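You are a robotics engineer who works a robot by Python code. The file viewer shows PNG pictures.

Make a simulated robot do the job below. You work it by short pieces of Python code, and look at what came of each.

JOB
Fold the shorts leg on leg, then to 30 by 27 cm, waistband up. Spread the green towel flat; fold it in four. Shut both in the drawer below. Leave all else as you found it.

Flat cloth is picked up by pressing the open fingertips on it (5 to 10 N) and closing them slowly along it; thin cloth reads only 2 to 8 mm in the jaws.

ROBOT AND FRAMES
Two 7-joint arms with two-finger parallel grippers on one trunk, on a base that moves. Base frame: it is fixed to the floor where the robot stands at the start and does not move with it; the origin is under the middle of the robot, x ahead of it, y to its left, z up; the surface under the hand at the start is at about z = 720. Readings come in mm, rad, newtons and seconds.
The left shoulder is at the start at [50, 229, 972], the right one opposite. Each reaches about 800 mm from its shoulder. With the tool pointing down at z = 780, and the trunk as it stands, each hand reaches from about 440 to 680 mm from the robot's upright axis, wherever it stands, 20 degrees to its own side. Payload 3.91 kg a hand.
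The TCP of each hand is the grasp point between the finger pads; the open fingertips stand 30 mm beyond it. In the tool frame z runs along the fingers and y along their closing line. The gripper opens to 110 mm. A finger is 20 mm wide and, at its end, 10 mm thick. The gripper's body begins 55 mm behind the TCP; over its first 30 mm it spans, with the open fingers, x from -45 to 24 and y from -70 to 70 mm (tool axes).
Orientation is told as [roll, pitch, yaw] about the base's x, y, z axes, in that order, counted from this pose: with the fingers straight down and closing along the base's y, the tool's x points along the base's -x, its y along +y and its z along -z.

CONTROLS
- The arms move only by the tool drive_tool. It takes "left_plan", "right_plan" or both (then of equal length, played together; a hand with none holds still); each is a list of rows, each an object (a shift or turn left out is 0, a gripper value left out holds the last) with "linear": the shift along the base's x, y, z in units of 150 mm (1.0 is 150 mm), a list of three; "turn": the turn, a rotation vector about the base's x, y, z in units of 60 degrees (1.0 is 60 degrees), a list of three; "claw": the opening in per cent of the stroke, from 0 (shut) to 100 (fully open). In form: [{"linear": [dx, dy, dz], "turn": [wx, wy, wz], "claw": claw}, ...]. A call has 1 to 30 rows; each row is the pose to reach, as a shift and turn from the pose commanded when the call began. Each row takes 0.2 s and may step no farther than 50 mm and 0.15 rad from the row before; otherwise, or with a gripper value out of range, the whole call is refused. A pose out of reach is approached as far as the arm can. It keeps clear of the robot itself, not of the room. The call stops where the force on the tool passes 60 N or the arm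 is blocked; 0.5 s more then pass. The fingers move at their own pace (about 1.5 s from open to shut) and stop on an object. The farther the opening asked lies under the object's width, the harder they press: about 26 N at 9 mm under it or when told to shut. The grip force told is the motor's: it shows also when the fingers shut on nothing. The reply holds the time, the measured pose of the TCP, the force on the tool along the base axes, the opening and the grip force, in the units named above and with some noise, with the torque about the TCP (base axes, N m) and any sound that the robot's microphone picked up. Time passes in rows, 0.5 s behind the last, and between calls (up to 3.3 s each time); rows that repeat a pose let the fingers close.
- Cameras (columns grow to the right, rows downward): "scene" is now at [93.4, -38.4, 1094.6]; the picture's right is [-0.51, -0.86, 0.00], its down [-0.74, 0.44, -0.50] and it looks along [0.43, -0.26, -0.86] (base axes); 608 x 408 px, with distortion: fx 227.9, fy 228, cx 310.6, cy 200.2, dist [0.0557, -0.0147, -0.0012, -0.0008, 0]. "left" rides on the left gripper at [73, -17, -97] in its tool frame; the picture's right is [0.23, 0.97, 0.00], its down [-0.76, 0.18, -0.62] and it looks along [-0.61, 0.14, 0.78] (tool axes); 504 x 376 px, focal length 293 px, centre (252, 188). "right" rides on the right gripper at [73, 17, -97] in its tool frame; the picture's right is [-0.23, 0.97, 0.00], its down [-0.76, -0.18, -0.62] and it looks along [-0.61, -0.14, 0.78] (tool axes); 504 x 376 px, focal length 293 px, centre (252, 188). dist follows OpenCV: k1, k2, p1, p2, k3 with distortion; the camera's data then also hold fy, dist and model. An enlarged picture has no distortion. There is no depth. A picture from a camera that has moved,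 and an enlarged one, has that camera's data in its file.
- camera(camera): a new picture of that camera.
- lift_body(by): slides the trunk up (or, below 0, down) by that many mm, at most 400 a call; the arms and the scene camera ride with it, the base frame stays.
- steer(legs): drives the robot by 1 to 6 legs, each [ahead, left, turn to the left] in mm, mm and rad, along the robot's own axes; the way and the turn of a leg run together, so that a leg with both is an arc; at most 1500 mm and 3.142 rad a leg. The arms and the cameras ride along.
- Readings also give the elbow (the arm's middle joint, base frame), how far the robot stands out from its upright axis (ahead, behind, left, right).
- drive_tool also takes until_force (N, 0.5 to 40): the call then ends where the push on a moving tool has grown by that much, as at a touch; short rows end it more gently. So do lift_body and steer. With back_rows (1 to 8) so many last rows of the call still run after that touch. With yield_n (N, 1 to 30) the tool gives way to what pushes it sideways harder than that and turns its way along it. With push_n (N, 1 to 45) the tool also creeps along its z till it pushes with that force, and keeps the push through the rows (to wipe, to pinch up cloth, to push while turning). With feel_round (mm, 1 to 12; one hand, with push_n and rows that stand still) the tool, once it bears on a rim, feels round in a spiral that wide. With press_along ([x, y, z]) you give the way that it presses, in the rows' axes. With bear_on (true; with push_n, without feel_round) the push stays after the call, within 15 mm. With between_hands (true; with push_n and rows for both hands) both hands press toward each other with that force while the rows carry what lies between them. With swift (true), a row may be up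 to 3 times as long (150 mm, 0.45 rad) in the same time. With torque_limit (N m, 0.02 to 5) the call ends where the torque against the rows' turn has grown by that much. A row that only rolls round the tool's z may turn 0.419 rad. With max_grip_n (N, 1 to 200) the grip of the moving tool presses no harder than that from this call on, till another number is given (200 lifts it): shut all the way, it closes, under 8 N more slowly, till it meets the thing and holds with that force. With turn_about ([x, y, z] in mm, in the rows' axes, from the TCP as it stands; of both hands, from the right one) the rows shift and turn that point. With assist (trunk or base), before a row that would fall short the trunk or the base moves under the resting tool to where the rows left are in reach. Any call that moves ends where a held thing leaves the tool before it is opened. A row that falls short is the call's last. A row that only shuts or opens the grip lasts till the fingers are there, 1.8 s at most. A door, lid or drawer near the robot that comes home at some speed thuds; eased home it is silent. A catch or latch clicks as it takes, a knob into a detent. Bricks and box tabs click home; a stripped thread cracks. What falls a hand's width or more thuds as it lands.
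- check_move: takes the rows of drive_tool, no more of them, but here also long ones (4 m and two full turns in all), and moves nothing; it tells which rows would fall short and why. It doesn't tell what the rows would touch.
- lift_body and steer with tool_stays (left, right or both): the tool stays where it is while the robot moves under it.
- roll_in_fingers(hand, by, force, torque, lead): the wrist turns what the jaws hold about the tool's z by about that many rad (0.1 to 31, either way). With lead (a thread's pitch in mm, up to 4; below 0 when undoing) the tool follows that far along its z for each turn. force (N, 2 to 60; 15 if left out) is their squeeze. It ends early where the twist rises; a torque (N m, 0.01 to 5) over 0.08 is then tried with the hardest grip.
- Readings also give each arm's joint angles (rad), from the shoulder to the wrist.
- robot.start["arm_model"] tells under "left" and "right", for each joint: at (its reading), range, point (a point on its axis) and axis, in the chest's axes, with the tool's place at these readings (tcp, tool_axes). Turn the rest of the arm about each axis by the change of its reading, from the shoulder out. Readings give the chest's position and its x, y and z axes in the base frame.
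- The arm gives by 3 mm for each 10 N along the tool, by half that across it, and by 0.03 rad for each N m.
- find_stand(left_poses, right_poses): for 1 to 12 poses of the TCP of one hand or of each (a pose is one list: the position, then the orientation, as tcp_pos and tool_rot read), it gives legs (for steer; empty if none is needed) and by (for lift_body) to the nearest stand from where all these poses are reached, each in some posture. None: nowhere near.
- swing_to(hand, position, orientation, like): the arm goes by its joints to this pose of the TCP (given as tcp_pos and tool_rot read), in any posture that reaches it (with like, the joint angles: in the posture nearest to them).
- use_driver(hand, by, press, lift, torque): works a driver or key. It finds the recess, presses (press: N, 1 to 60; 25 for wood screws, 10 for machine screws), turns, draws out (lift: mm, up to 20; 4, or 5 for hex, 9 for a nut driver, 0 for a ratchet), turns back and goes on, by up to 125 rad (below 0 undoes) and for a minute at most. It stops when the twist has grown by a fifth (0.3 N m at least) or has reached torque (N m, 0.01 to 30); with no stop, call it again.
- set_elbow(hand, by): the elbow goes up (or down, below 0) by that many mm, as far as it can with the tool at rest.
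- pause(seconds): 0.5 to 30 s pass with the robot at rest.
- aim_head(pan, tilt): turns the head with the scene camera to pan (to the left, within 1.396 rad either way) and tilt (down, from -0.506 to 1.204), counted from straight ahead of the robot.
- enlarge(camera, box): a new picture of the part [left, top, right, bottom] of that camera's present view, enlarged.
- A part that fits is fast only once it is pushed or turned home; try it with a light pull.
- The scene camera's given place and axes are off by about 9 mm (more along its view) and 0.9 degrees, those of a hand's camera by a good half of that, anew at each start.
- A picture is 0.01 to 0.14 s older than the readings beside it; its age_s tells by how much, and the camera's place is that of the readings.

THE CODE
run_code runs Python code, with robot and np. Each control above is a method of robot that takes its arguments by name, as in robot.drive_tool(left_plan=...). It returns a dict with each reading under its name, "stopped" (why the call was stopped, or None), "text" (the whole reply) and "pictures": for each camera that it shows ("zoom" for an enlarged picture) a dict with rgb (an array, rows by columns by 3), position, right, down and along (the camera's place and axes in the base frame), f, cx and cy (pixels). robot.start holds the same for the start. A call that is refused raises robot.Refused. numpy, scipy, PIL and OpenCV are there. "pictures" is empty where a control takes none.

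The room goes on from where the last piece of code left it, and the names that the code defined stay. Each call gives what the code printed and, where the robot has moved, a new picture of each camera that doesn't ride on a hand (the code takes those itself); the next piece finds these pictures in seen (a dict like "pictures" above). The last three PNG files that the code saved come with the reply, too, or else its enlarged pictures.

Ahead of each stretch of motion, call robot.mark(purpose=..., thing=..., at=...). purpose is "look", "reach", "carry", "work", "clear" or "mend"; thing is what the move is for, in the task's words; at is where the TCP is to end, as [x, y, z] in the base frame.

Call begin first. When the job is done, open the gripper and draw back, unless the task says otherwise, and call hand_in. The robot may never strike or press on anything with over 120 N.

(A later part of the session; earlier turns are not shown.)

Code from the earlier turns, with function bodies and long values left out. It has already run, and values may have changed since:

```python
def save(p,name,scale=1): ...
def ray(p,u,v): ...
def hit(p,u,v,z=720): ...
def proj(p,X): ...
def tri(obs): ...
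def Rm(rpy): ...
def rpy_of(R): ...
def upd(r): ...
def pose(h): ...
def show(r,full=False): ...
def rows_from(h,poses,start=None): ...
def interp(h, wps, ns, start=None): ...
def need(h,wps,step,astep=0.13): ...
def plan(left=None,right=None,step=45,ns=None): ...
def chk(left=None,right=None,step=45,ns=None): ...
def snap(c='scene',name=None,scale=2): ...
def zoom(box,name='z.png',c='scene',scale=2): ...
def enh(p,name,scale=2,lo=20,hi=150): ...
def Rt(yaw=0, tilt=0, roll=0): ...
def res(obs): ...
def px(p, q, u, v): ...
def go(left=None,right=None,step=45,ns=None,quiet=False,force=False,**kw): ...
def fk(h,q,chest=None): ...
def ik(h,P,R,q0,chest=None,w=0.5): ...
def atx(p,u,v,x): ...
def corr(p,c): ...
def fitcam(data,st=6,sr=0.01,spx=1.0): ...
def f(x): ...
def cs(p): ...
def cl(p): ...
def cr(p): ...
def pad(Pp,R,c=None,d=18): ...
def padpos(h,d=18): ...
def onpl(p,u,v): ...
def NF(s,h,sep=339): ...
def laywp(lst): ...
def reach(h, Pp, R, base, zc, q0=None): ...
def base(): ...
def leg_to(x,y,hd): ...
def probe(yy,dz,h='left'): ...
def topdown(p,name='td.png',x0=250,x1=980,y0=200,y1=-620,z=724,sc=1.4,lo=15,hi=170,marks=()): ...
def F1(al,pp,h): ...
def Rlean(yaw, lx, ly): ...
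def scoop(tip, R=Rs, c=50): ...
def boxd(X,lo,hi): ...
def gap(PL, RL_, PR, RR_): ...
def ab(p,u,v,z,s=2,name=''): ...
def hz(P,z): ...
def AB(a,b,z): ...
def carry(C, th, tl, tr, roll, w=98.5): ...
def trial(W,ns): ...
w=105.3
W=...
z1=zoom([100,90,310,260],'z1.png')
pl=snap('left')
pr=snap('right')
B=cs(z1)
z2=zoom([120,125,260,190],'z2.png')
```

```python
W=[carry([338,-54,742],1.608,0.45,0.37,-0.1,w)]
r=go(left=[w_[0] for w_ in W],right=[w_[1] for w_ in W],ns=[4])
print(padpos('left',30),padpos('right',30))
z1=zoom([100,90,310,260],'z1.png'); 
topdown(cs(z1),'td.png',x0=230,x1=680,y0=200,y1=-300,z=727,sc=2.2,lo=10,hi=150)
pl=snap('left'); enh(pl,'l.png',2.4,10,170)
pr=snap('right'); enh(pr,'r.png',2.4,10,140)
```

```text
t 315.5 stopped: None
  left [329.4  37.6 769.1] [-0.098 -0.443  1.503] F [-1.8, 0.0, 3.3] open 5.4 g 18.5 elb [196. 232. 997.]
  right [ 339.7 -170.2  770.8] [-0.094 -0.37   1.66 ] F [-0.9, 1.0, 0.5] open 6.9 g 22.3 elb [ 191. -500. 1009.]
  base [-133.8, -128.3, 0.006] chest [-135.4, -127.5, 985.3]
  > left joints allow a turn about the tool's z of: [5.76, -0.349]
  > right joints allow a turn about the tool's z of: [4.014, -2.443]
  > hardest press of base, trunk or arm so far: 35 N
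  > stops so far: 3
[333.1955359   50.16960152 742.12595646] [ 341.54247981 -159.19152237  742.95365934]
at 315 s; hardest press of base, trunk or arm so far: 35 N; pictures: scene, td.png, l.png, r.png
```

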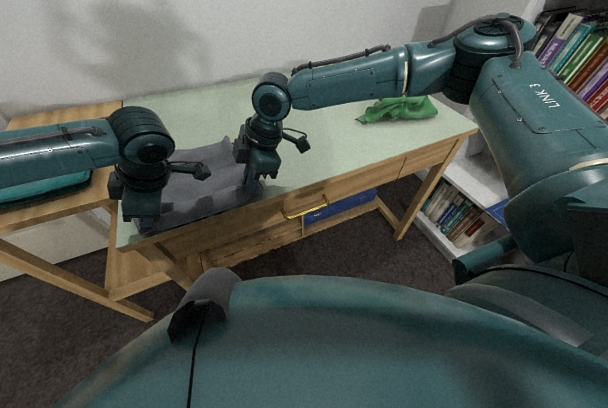

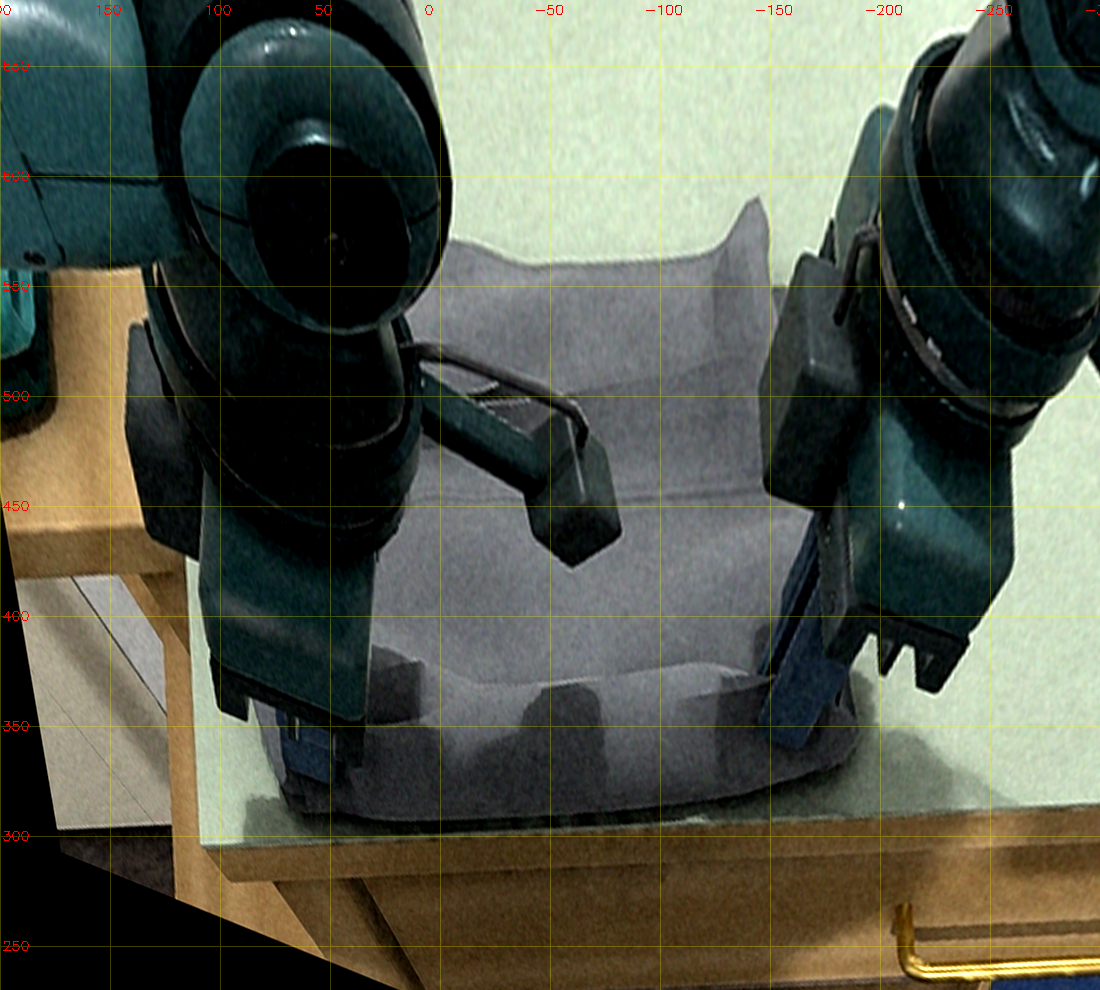

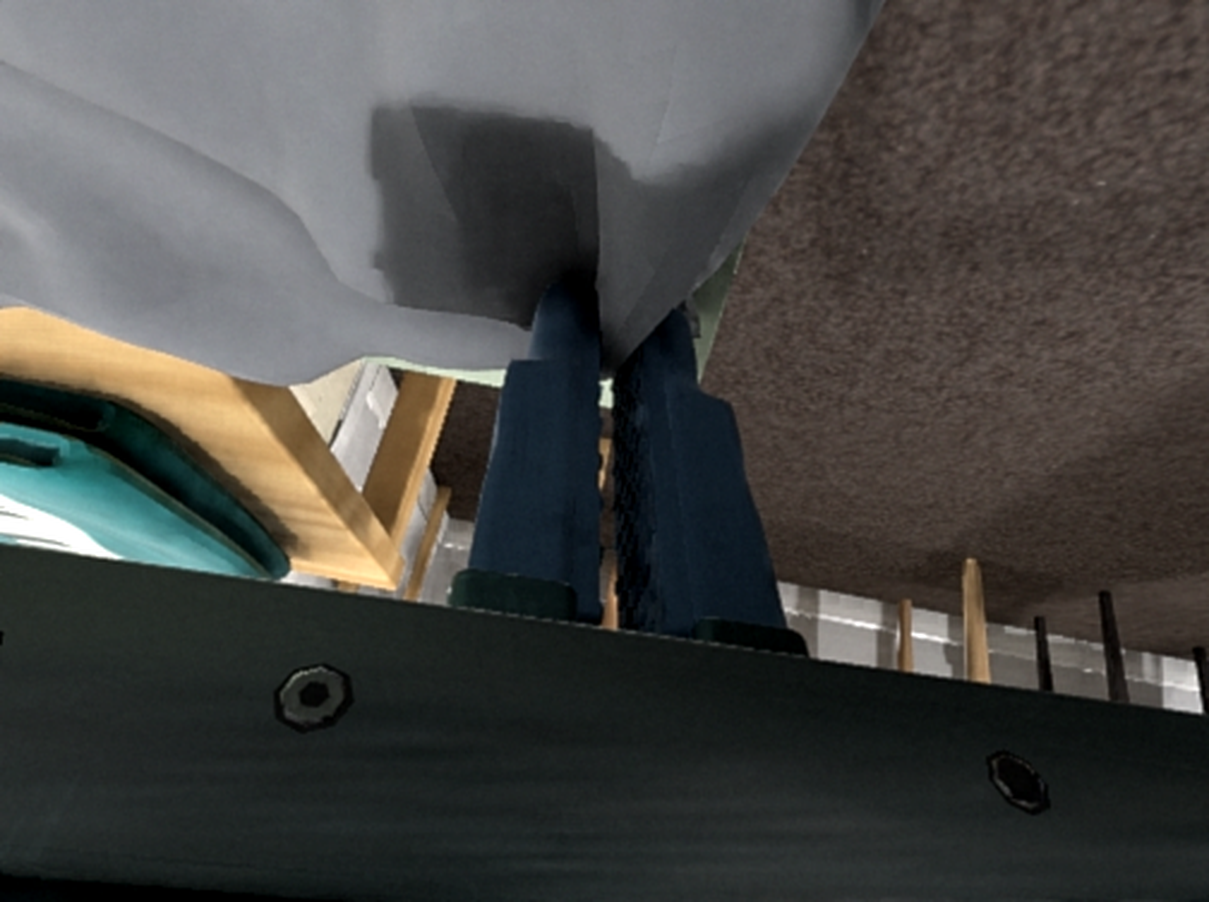

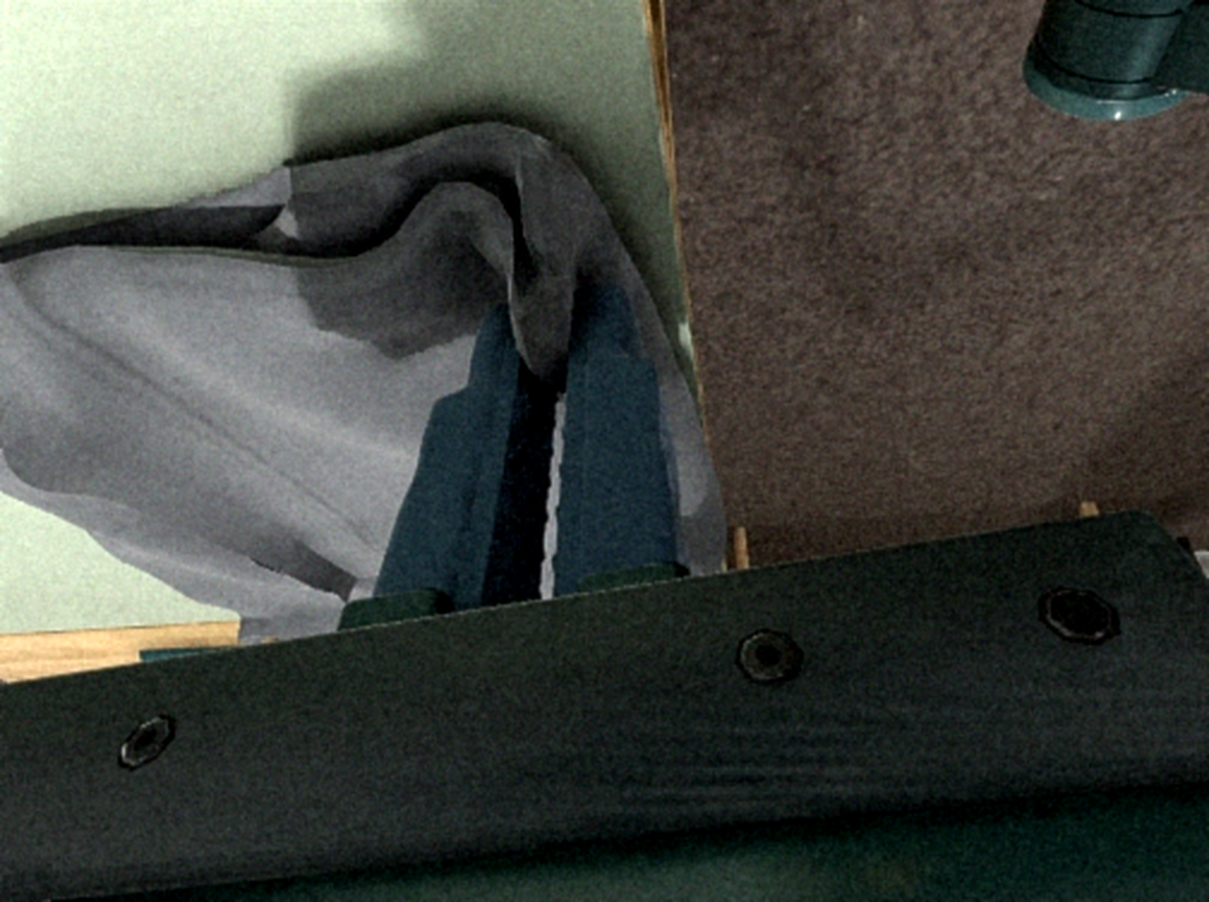

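```python
def wc(wp,c): return (wp[0],wp[1],c)
W=[carry([342,-54,738],1.608,0.45,0.37,-0.05,w),carry([350,-54,738],1.608,0.45,0.37,0.0,w),carry([352,-54,800],1.608,0.4,0.35,-0.1,w),carry([370,-60,860],1.608,0.35,0.3,-0.2,w+20)]
robot.mark(purpose='clear',thing='folded shorts',at=W[-1][0][0].round().tolist())
r=go(left=[wc(w_[0],45) for w_ in W],right=[wc(w_[1],45) for w_ in W],ns=[2,3,2,2])
z1=zoom([100,90,310,260],'z1.png'); enh(z1,'z1.png',2,10,150)
topdown(cs(z1),'td.png',x0=230,x1=680,y0=200,y1=-300,z=727,sc=2.2,lo=10,hi=150)
pl=snap('left'); 
pr=snap('right'); enh(pr,'r.png',2.4,10,140)
```

```text
t 318.0 stopped: None
  left [359.1  56.4 886.1] [-0.202 -0.354  1.504] F [-0.1, 0.6, 0.4] open 49.2 g 0.1 elb [ 174.  259. 1051.]
  right [ 369.3 -194.3  888. ] [-0.203 -0.3    1.656] F [0.2, 0.8, -0.3] open 48.9 g 0.1 elb [ 175. -506. 1069.]
  base [-133.8, -128.3, 0.006] chest [-134.8, -127.4, 986.6]
  > left joints allow a turn about the tool's z of: [5.585, -0.349]
  > right joints allow a turn about the tool's z of: [4.014, -2.443]
  > hardest press of base, trunk or arm so far: 35 N
  > stops so far: 3
at 318 s; hardest press of base, trunk or arm so far: 35 N; pictures: scene, z1.png, td.png, r.png
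```

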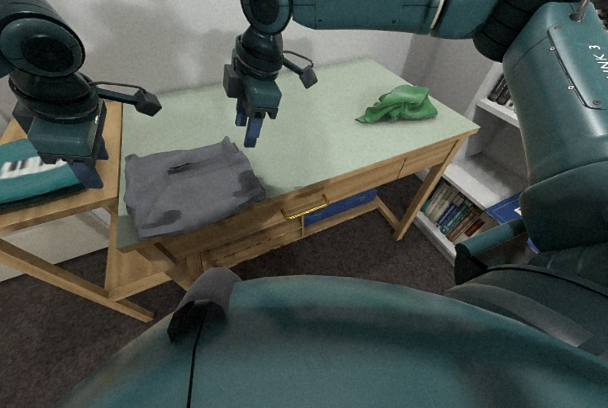

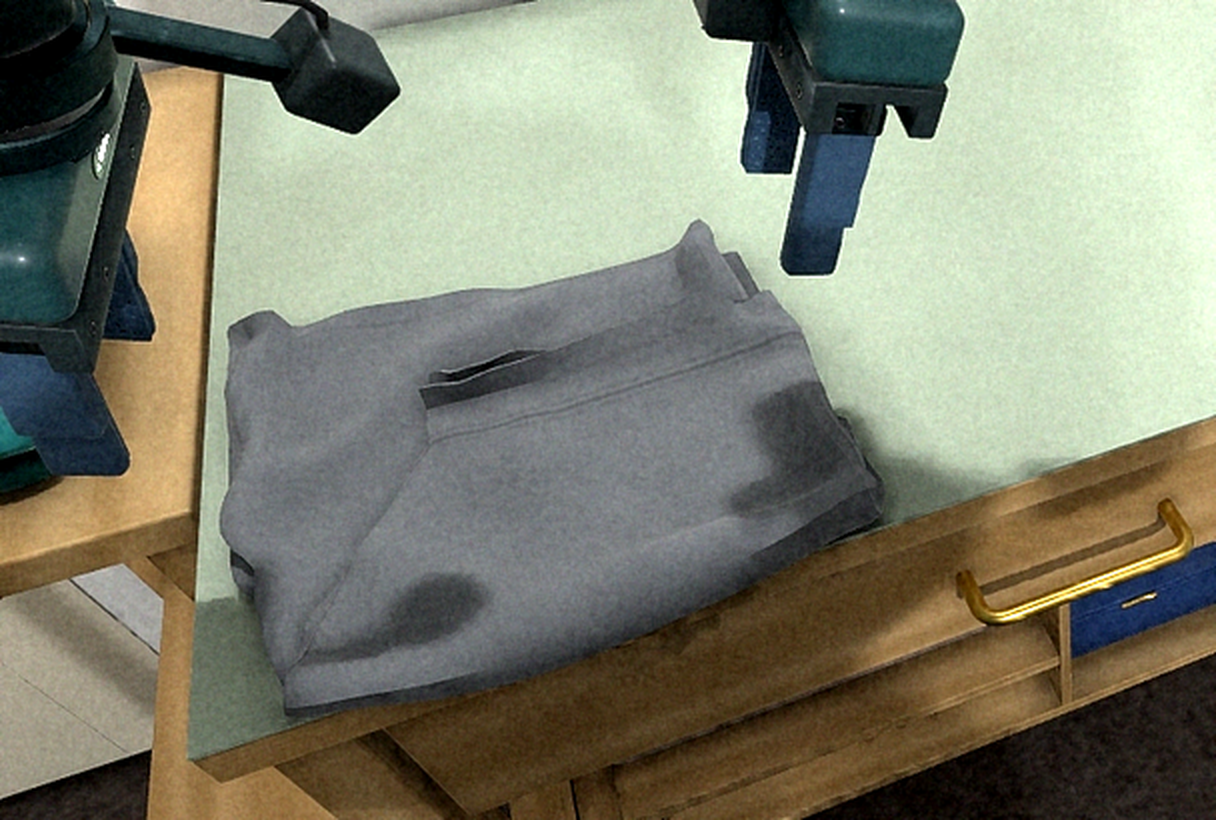

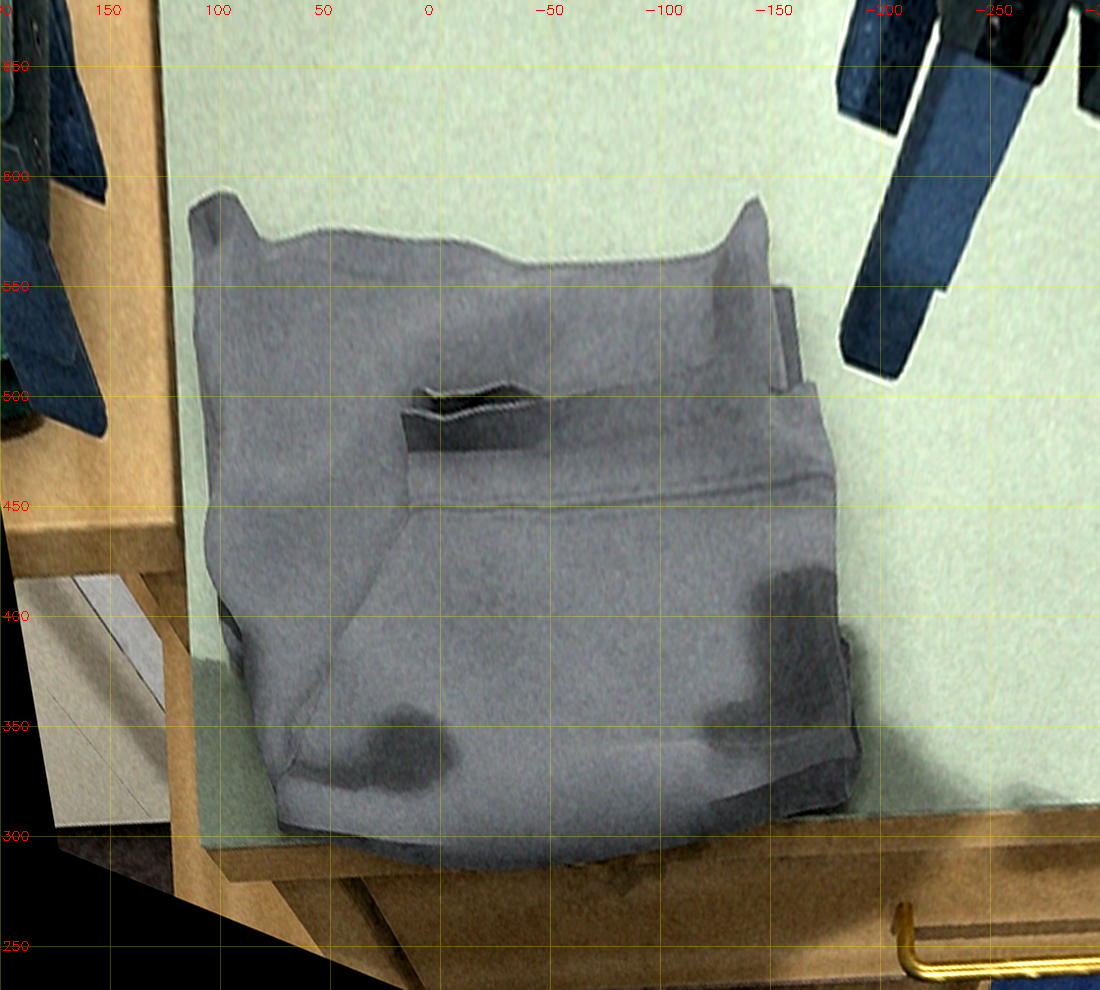

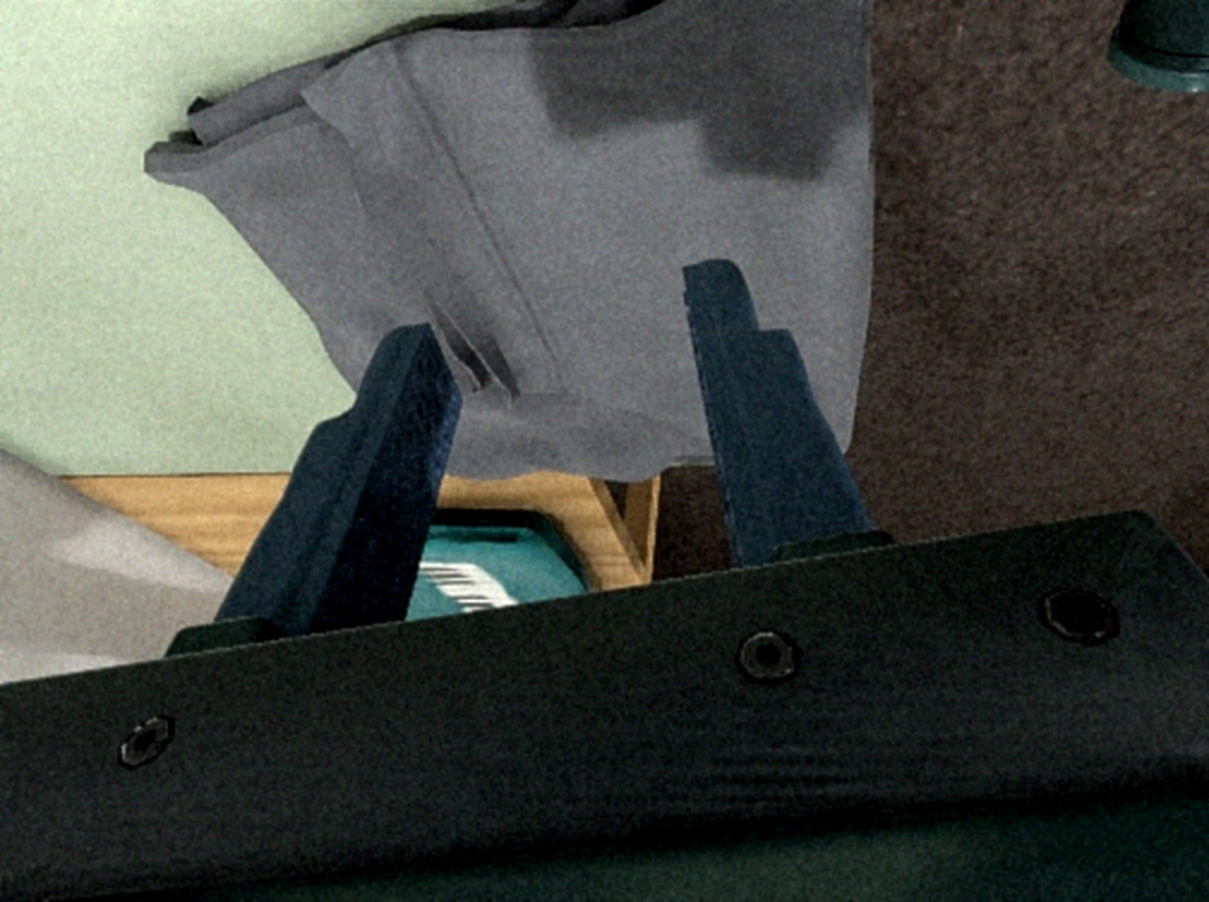

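```python
enh(pl,'l.png',2.4,10,170)
B=cs(z1);C2=cr(pr);A2=cl(pl)
print('hem top R',res([(B,700/2,220/2),(C2,147/2.4,155/2.4)]))
print('hem bottom R',res([(B,738/2,251/2),(C2,190/2.4,110/2.4)]))
print('waist R',res([(B,770/2,290/2),(C2,303/2.4,94/2.4)]))
print('band R',res([(B,803/2,333/2),(C2,395/2.4,38/2.4)]))
print('waist L top',res([(B,419/2,387/2),(C2,510/2.4,405/2.4)]))
print('waist L 2',res([(B,428/2,374/2),(C2,476/2.4,392/2.4)]))
print('band L',res([(B,430/2,440/2),(C2,565/2.4,392/2.4)]))
for u,v in ((873,20),(874,200),(866,340),(850,440)): print([hit(C2,u/2.4,v/2.4,z).round(0) for z in (728,738)])
for u,v in ((215,203),(270,270),(320,335),(350,385)): print('hem',[hit(C2,u/2.4,v/2.4,z).round(0) for z in (724,734)])
for u,v in ((660,243),(600,268),(520,288),(400,300)): print('hem s',[hit(B,u/2,v/2,z).round(0) for z in (724,734)])
```

```text
hem top R (array([ 587.2, -146.2,  723.5]), [array([2.4, 3. ]), array([-2.1,  3.8])])
hem bottom R (array([ 553.9, -161.8,  720.9]), [array([1.7, 1.9]), array([-1.3,  2.8])])
waist R (array([ 492.4, -170.9,  735.6]), [array([1.2, 1.1]), array([-0.8,  1.9])])
band R (array([ 454.5, -181.1,  730.5]), [array([2. , 1.4]), array([-1.1,  3.4])])
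waist L top (array([476.8,  11.9, 736.8]), [array([2.3, 2.5]), array([-1.2,  2. ])])
waist L 2 (array([498.7,  11.5, 727.3]), [array([1.9, 2.1]), array([-1. ,  1.7])])
band L (array([446.1,  11.6, 728.1]), [array([1.8, 1.8]), array([-0.9,  1.5])])
[array([ 307., -168.,  728.]), array([ 308., -174.,  738.])]
[array([ 299., -104.,  728.]), array([ 301., -112.,  738.])]
[array([293., -26., 728.]), array([295., -38., 738.])]
[array([292.,  57., 728.]), array([294.,  42., 738.])]
hem [array([ 568., -125.,  724.]), array([ 557., -132.,  734.])]
hem [array([567., -87., 724.]), array([556., -95., 734.])]
hem [array([567., -40., 724.]), array([557., -51., 734.])]
hem [array([573.,   3., 724.]), array([563., -10., 734.])]
hem s [array([ 579., -118.,  724.]), array([ 564., -119.,  734.])]
hem s [array([567., -82., 724.]), array([553., -83., 734.])]
hem s [array([565., -37., 724.]), array([551., -39., 734.])]
hem s [array([579.,  28., 724.]), array([564.,  23., 734.])]
at 318 s; hardest press of base, trunk or arm so far: 35 N; pictures: l.png
```

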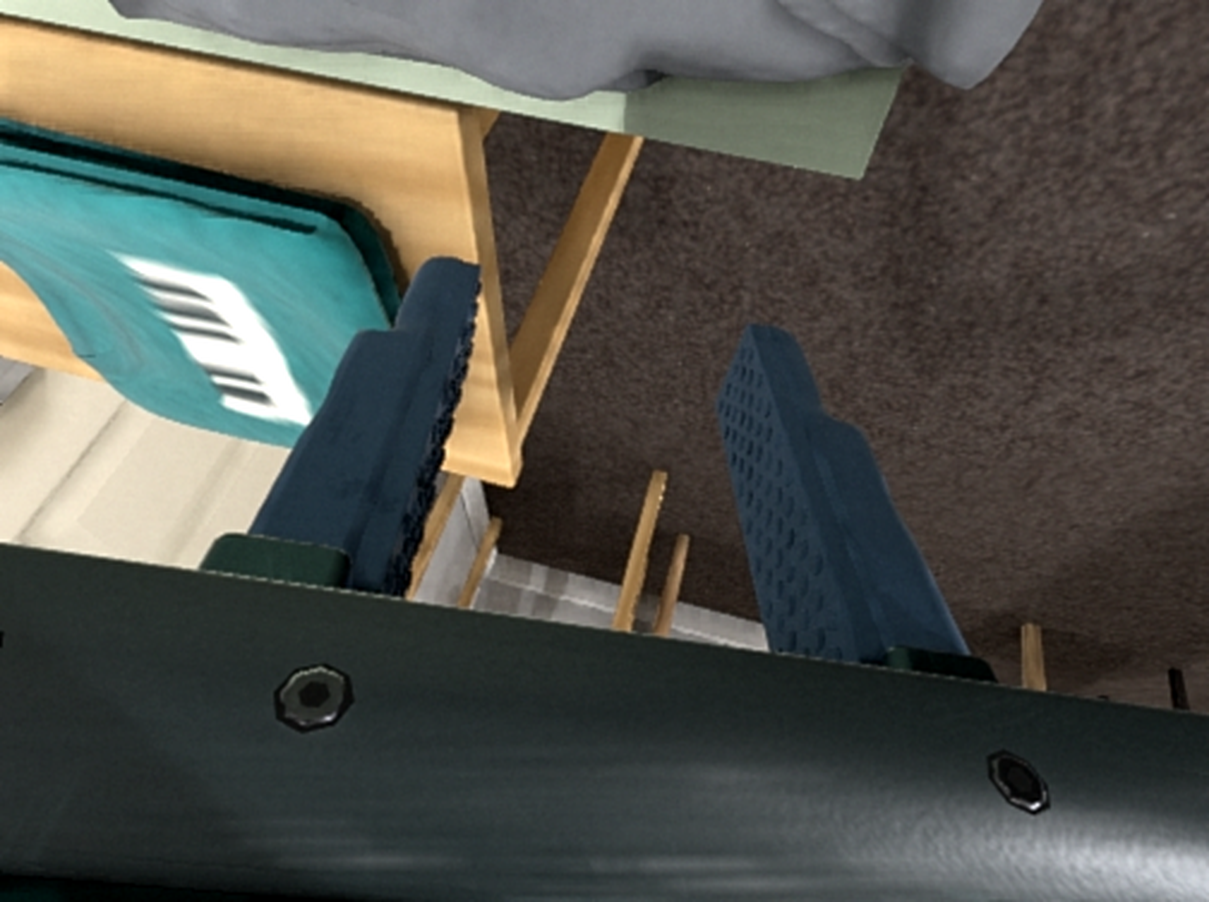

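```python
zr=zoom([45,0,175,100],'zr.png',c='right'); enh(zr,'zr.png',2.4,10,150)
zs=zoom([195,128,255,168],'zs.png'); enh(zs,'zs.png',2,30,150)
zs2=zoom([115,135,195,190],'zs2.png'); enh(zs2,'zs2.png',2,30,150)
```

```text
at 318 s; hardest press of base, trunk or arm so far: 35 N; pictures: zr.png, zs.png, zs2.png
```

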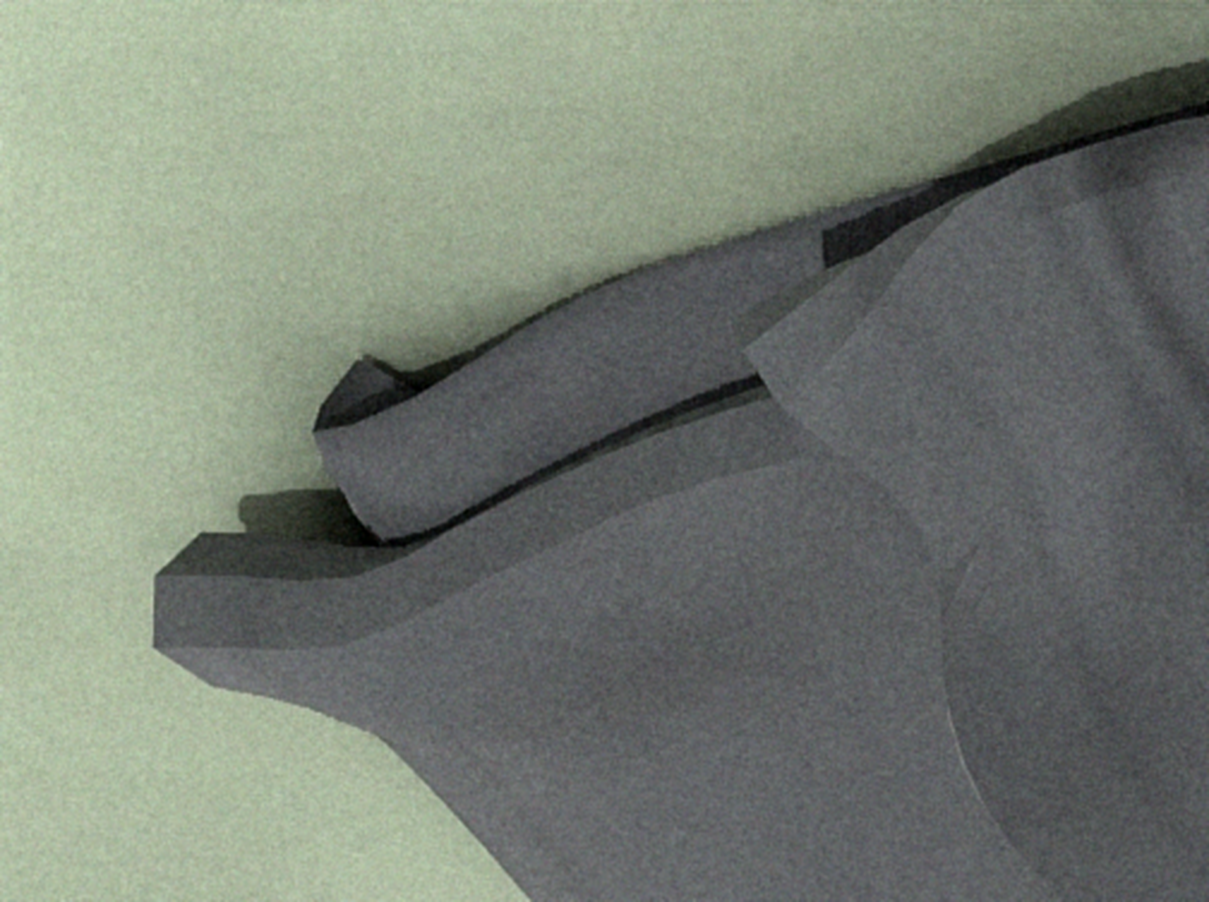

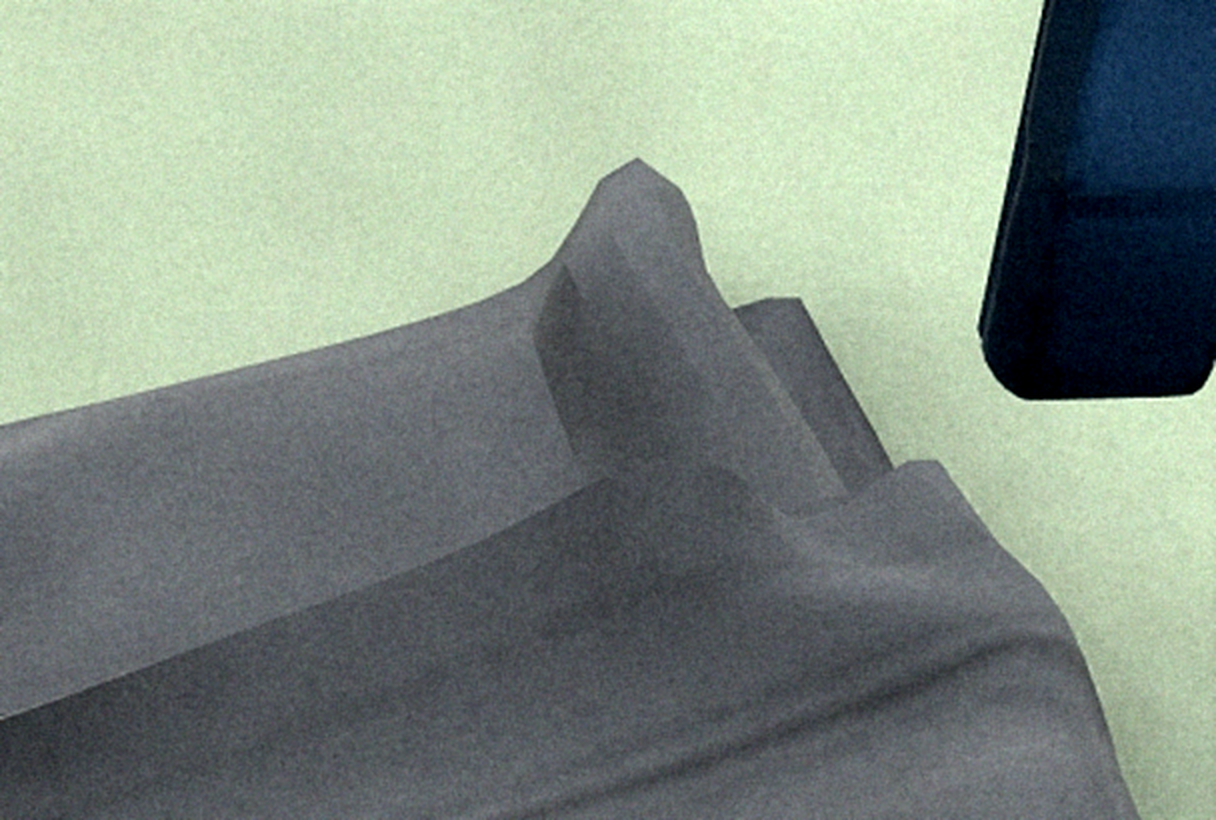

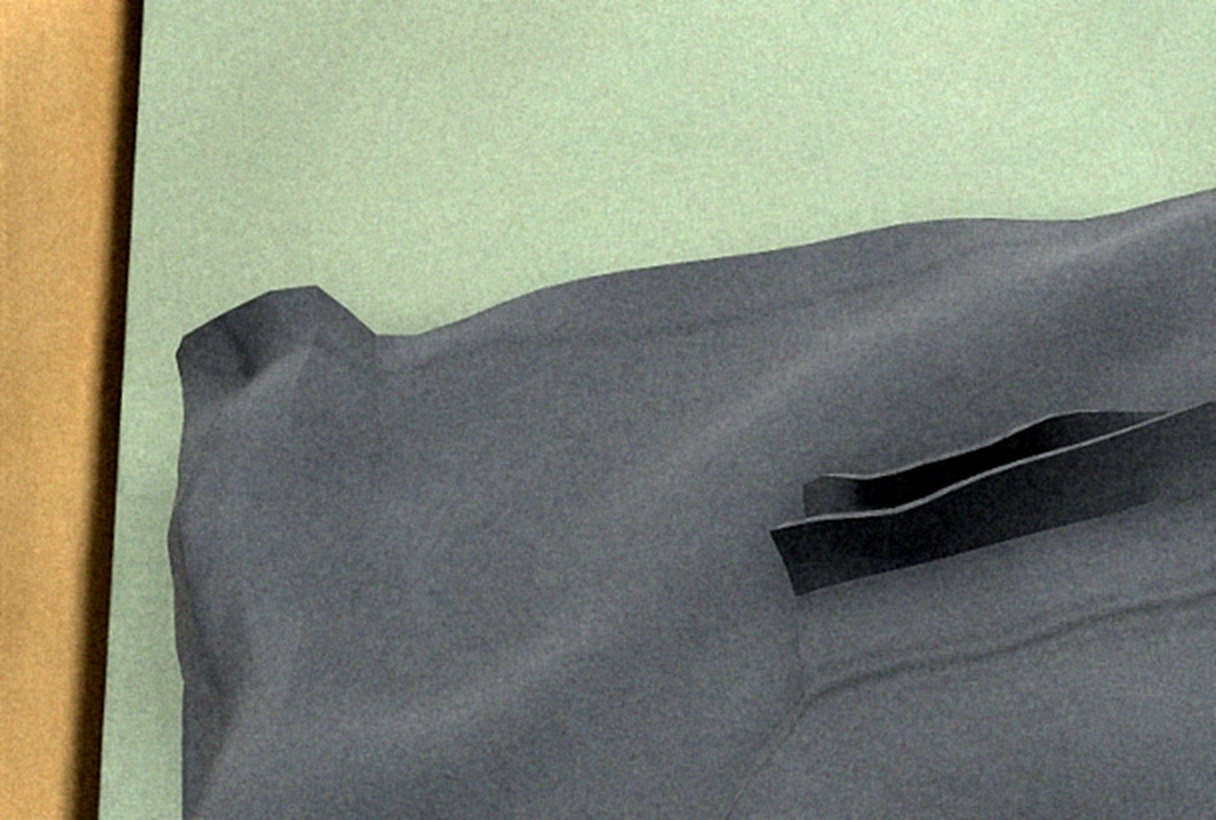

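```python
Zs=cs(zs);Zr=cr(zr)
print(zs['rgb'].shape,zr['rgb'].shape)
print(res([(Zs,638/2,158/2),(Zr,154/2.4,647/2.4)]))
print(res([(Zs,682/2,190/2),(Zr,157/2.4,575/2.4)]))
print(res([(Zs,800/2,297/2),(Zr,314/2.4,430/2.4)]))
print(res([(Zs,937/2,461/2),(Zr,746/2.4,350/2.4)]))
print(hit(Zr,362/2.4,355/2.4,720.5),hit(Zr,240/2.4,497/2.4,719.3))
# table front edge seen by the three cameras
for u,v in ((190,760),(1216,415)): print('s',hit(B,u/2,v/2,719.3).round(1))
for u,v in ((862,178),(908,63)): print('l',hit(A2,u/2.4,v/2.4,719.3).round(1))
for u,v in ((1037,0),(1000,60),(968,88)): print('l fold',hit(A2,u/2.4,v/2.4,730).round(1),hit(A2,u/2.4,v/2.4,740).round(1))
for u,v in ((115,10),(300,47),(555,100),(800,82)): print('l side',hit(A2,u/2.4,v/2.4,724).round(1),hit(A2,u/2.4,v/2.4,735).round(1))
```

```text
(410, 608, 3) (376, 504, 3)
(array([ 585.1, -144.9,  729.1]), [array([3.5, 4.8]), array([-3.1,  4.9])])
(array([ 583.8, -149.5,  723.4]), [array([3.6, 4.6]), array([-2.9,  5. ])])
(array([ 555.8, -160.9,  720.6]), [array([4.6, 5.2]), array([-3.2,  6.6])])
(array([ 493.3, -170.9,  734.8]), [array([4.9, 4.4]), array([-2.8,  7. ])])
[ 542.51498532 -169.1594971   720.5       ] [ 568.92015271 -155.81356676  719.3       ]
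s [301.5 112.8 719.3]
s [ 324.9 -369.3  719.3]
l [310.3 112.2 719.3]
l [312.1  72.7 719.3]
l fold [290.6  46.2 730. ] [293.4  42.4 740. ]
l fold [291.4  61.6 730. ] [294.2  57.1 740. ]
l fold [295.5  70.6 730. ] [298.1  65.6 740. ]
l side [591.4 114.1 724. ] [579.6 106.7 735. ]
l side [516. 111. 724.] [507.9 103.7 735. ]
l side [419.6 107.7 724. ] [416.3 100.6 735. ]
l side [341.   82.8 724. ] [341.5  76.9 735. ]
at 318 s; hardest press of base, trunk or arm so far: 35 N; pictures: none, as the robot has not moved
```

```python
robot.mark(purpose='reach',thing='shorts (waistband, to shorten the packet)',at=[487,-25,762])
r=upd(robot.steer(legs=[leg_to(-10,-225,0.0)])); show(r)
print(padpos('left',30),padpos('right',30))
z1=zoom([40,90,260,290],'z1.png'); enh(z1,'z1.png',2,10,150)
pl=snap('left'); enh(pl,'l.png',2.4,10,170)
pr=snap('right'); enh(pr,'r.png',2.4,10,140)
```

```text
t 319.7 stopped: None
  left [485.2 -44.9 885.9] [-0.203 -0.354  1.498] F [-0.2, 0.6, 0.2] open 49.2 g 0.0 elb [ 302.  159. 1051.]
  right [ 493.8 -295.7  887.1] [-0.201 -0.3    1.648] F [0.2, 0.7, -0.3] open 48.9 g 0.1 elb [ 297. -606. 1069.]
  base [-10.2, -227.4, -0.004] chest [-9.9, -225.2, 986.5]
  > hardest press of base, trunk or arm so far: 35 N
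  > stops so far: 3
[491.97309131 -35.18084668 858.33801   ] [ 499.10162652 -286.57680731  859.01690702]
at 320 s; hardest press of base, trunk or arm so far: 35 N; pictures: scene, z1.png, l.png, r.png
```

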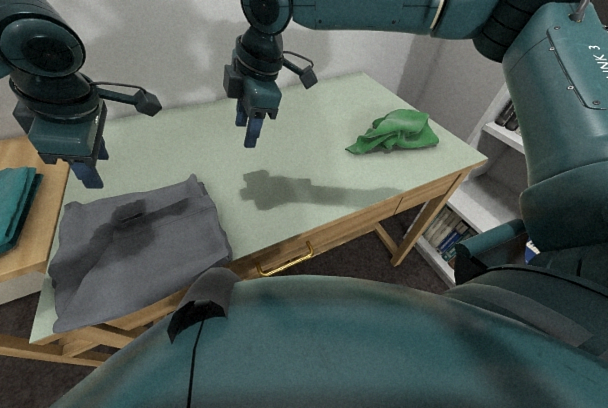

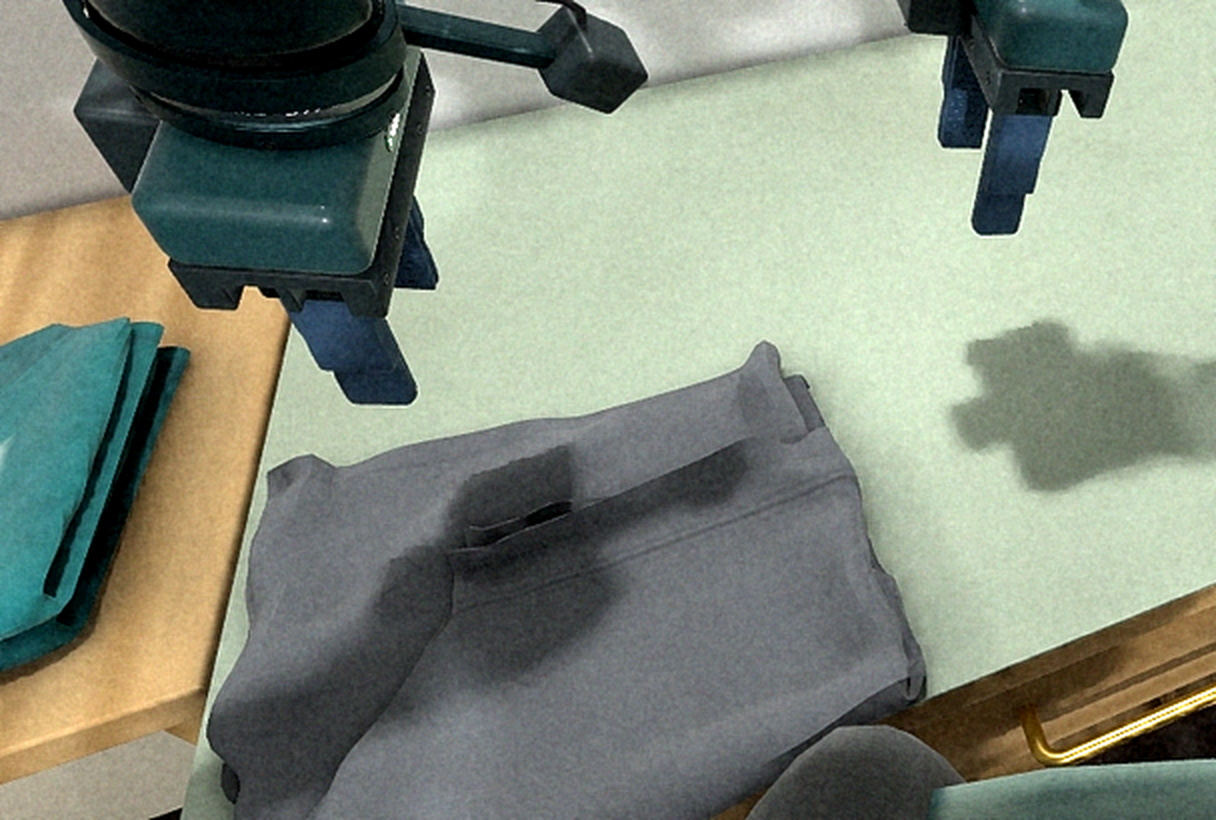

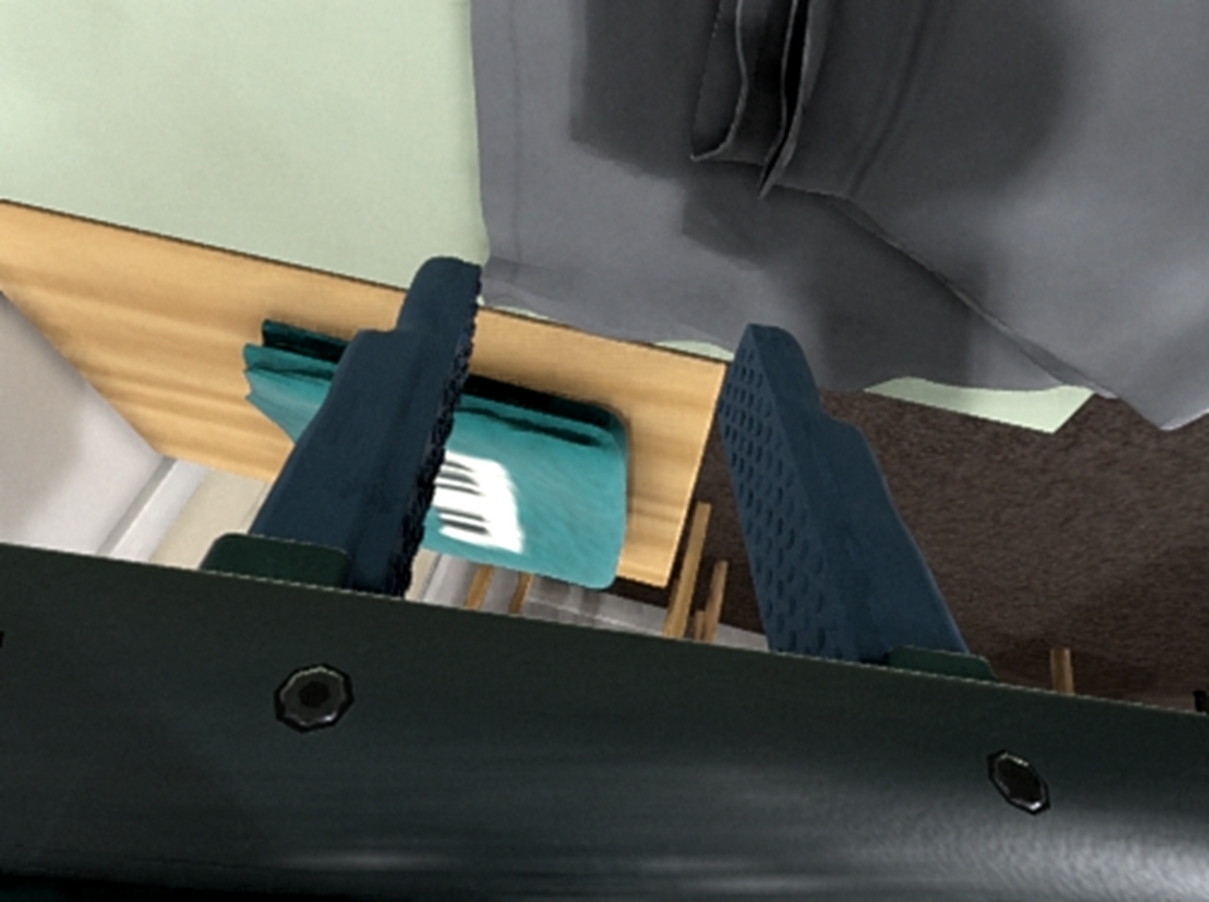

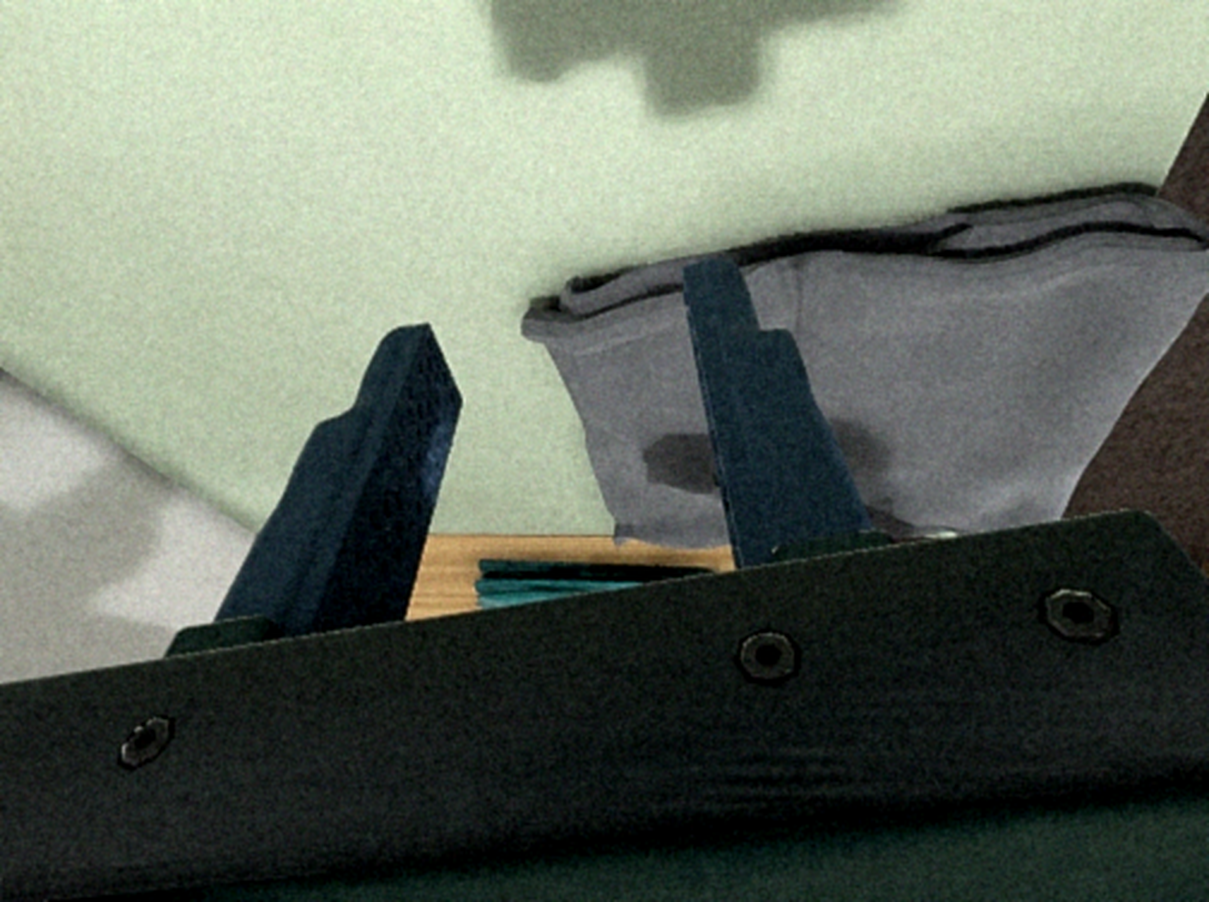

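```python
B3=cs(z1);A3=cl(pl);C3=cr(pr)
print('waist L top',res([(A3,761/2.4,197/2.4),(C2,510/2.4,405/2.4)]),res([(A3,761/2.4,197/2.4),(B3,447/2,551/2)]))
print('waist L 2',res([(A3,692/2.4,158/2.4),(C2,476/2.4,392/2.4)]),res([(A3,692/2.4,158/2.4),(B3,467/2,526/2)]))
print('band L',res([(A3,845/2.4,199/2.4),(C2,565/2.4,392/2.4)]),res([(A3,845/2.4,199/2.4),(B3,455/2,610/2)]))
print('hem top R',res([(C3,522/2.4,330/2.4),(C2,145/2.4,168/2.4)]))
print('hem bot R',res([(C3,562/2.4,295/2.4),(C2,187/2.4,118/2.4)]))
print('fold L',res([(A3,1163/2.4,430/2.4),(A2,968/2.4,88/2.4)]))
print('hem L',res([(A3,478/2.4,300/2.4),(C3,616/2.4,542/2.4)]), hit(A3,478/2.4,300/2.4,735))
for u,v in ((470,0),(478,170),(488,255)): print('hem',[hit(A3,u/2.4,v/2.4,z).round(0) for z in (724,734)])
for u,v in ((722,0),(740,0),(795,0),(812,0)): print('waist',[hit(A3,u/2.4,v/2.4,z).round(0) for z in (728,742)])
```

```text
waist L top (array([471.2,   9.6, 738.8]), [array([-1.6, -4.6]), array([1.9, 2.2])]) (array([469.1,   9.9, 744.1]), [array([-0.2,  0.5]), array([0.5, 0. ])])
waist L 2 (array([496.5,  12.6, 725.3]), [array([-1. , -2.2]), array([1., 1.])]) (array([494.9,  10.5, 731.5]), [array([-0.1,  0.4]), array([0.4, 0. ])])
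band L (array([442.9,  11.3, 728.4]), [array([-1. , -3.2]), array([1.3, 1.6])]) (array([441.7,  11.3, 732.2]), [array([ 0., -0.]), array([-0., -0.])])
hem top R (array([ 575.1, -151.4,  734.1]), [array([-0.1,  0.3]), array([ 0.1, -0.4])])
hem bot R (array([ 554.5, -161. ,  721.2]), [array([ 0.2, -0.4]), array([-0.2,  0.5])])
fold L (array([300.3,  63.8, 745.8]), [array([ 1.6, -0.5]), array([-1.9,  1.3])])
hem L (array([585.3, 124.2, 716.5]), [array([1.4, 0. ]), array([-0.8,  0.3])]) [578.22705151 103.71845854 735.        ]
hem [array([575., -21., 724.]), array([570., -26., 734.])]
hem [array([577.,  42., 724.]), array([573.,  34., 734.])]
hem [array([576.,  85., 724.]), array([572.,  75., 734.])]
waist [array([496., -38., 728.]), array([495., -45., 742.])]
waist [array([491., -39., 728.]), array([490., -46., 742.])]
waist [array([476., -42., 728.]), array([476., -48., 742.])]
waist [array([471., -43., 728.]), array([472., -49., 742.])]
at 320 s; hardest press of base, trunk or arm so far: 35 N; pictures: none, as the robot has not moved
```

```python
Rq=Rt(1.58,0.15,0.0)
r=go(left=[pad([481,-18,760],Rq,40,30),pad([481,-18,733],Rq,40,30)],ns=[3,2])
pl=snap('left'); enh(pl,'l.png',2.4,10,150)
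z1=zoom([70,160,210,260],'z1.png'); enh(z1,'z1.png',2,10,150)
zr=zoom([200,110,400,240],'zr.png',c='right'); enh(zr,'zr.png',2.4,10,150)
```

```text
t 321.6 stopped: None
  left [481.1 -22.6 763. ] [ 0.002 -0.15   1.578] F [0.4, 0.4, 1.7] open 44.1 g 0.1 elb [295. 182. 985.]
  right [ 494.1 -296.   887.3] [-0.203 -0.299  1.648] F [-0.3, 1.3, -0.4] open 48.9 g 0.0 elb [ 298. -606. 1068.]
  base [-9.8, -227.7, -0.004] chest [-9.8, -225.1, 985.5]
  > left joints allow a turn about the tool's z of: [5.411, -0.349]
  > hardest press of base, trunk or arm so far: 35 N
  > stops so far: 3
at 322 s; hardest press of base, trunk or arm so far: 35 N; pictures: scene, l.png, z1.png, zr.png
```

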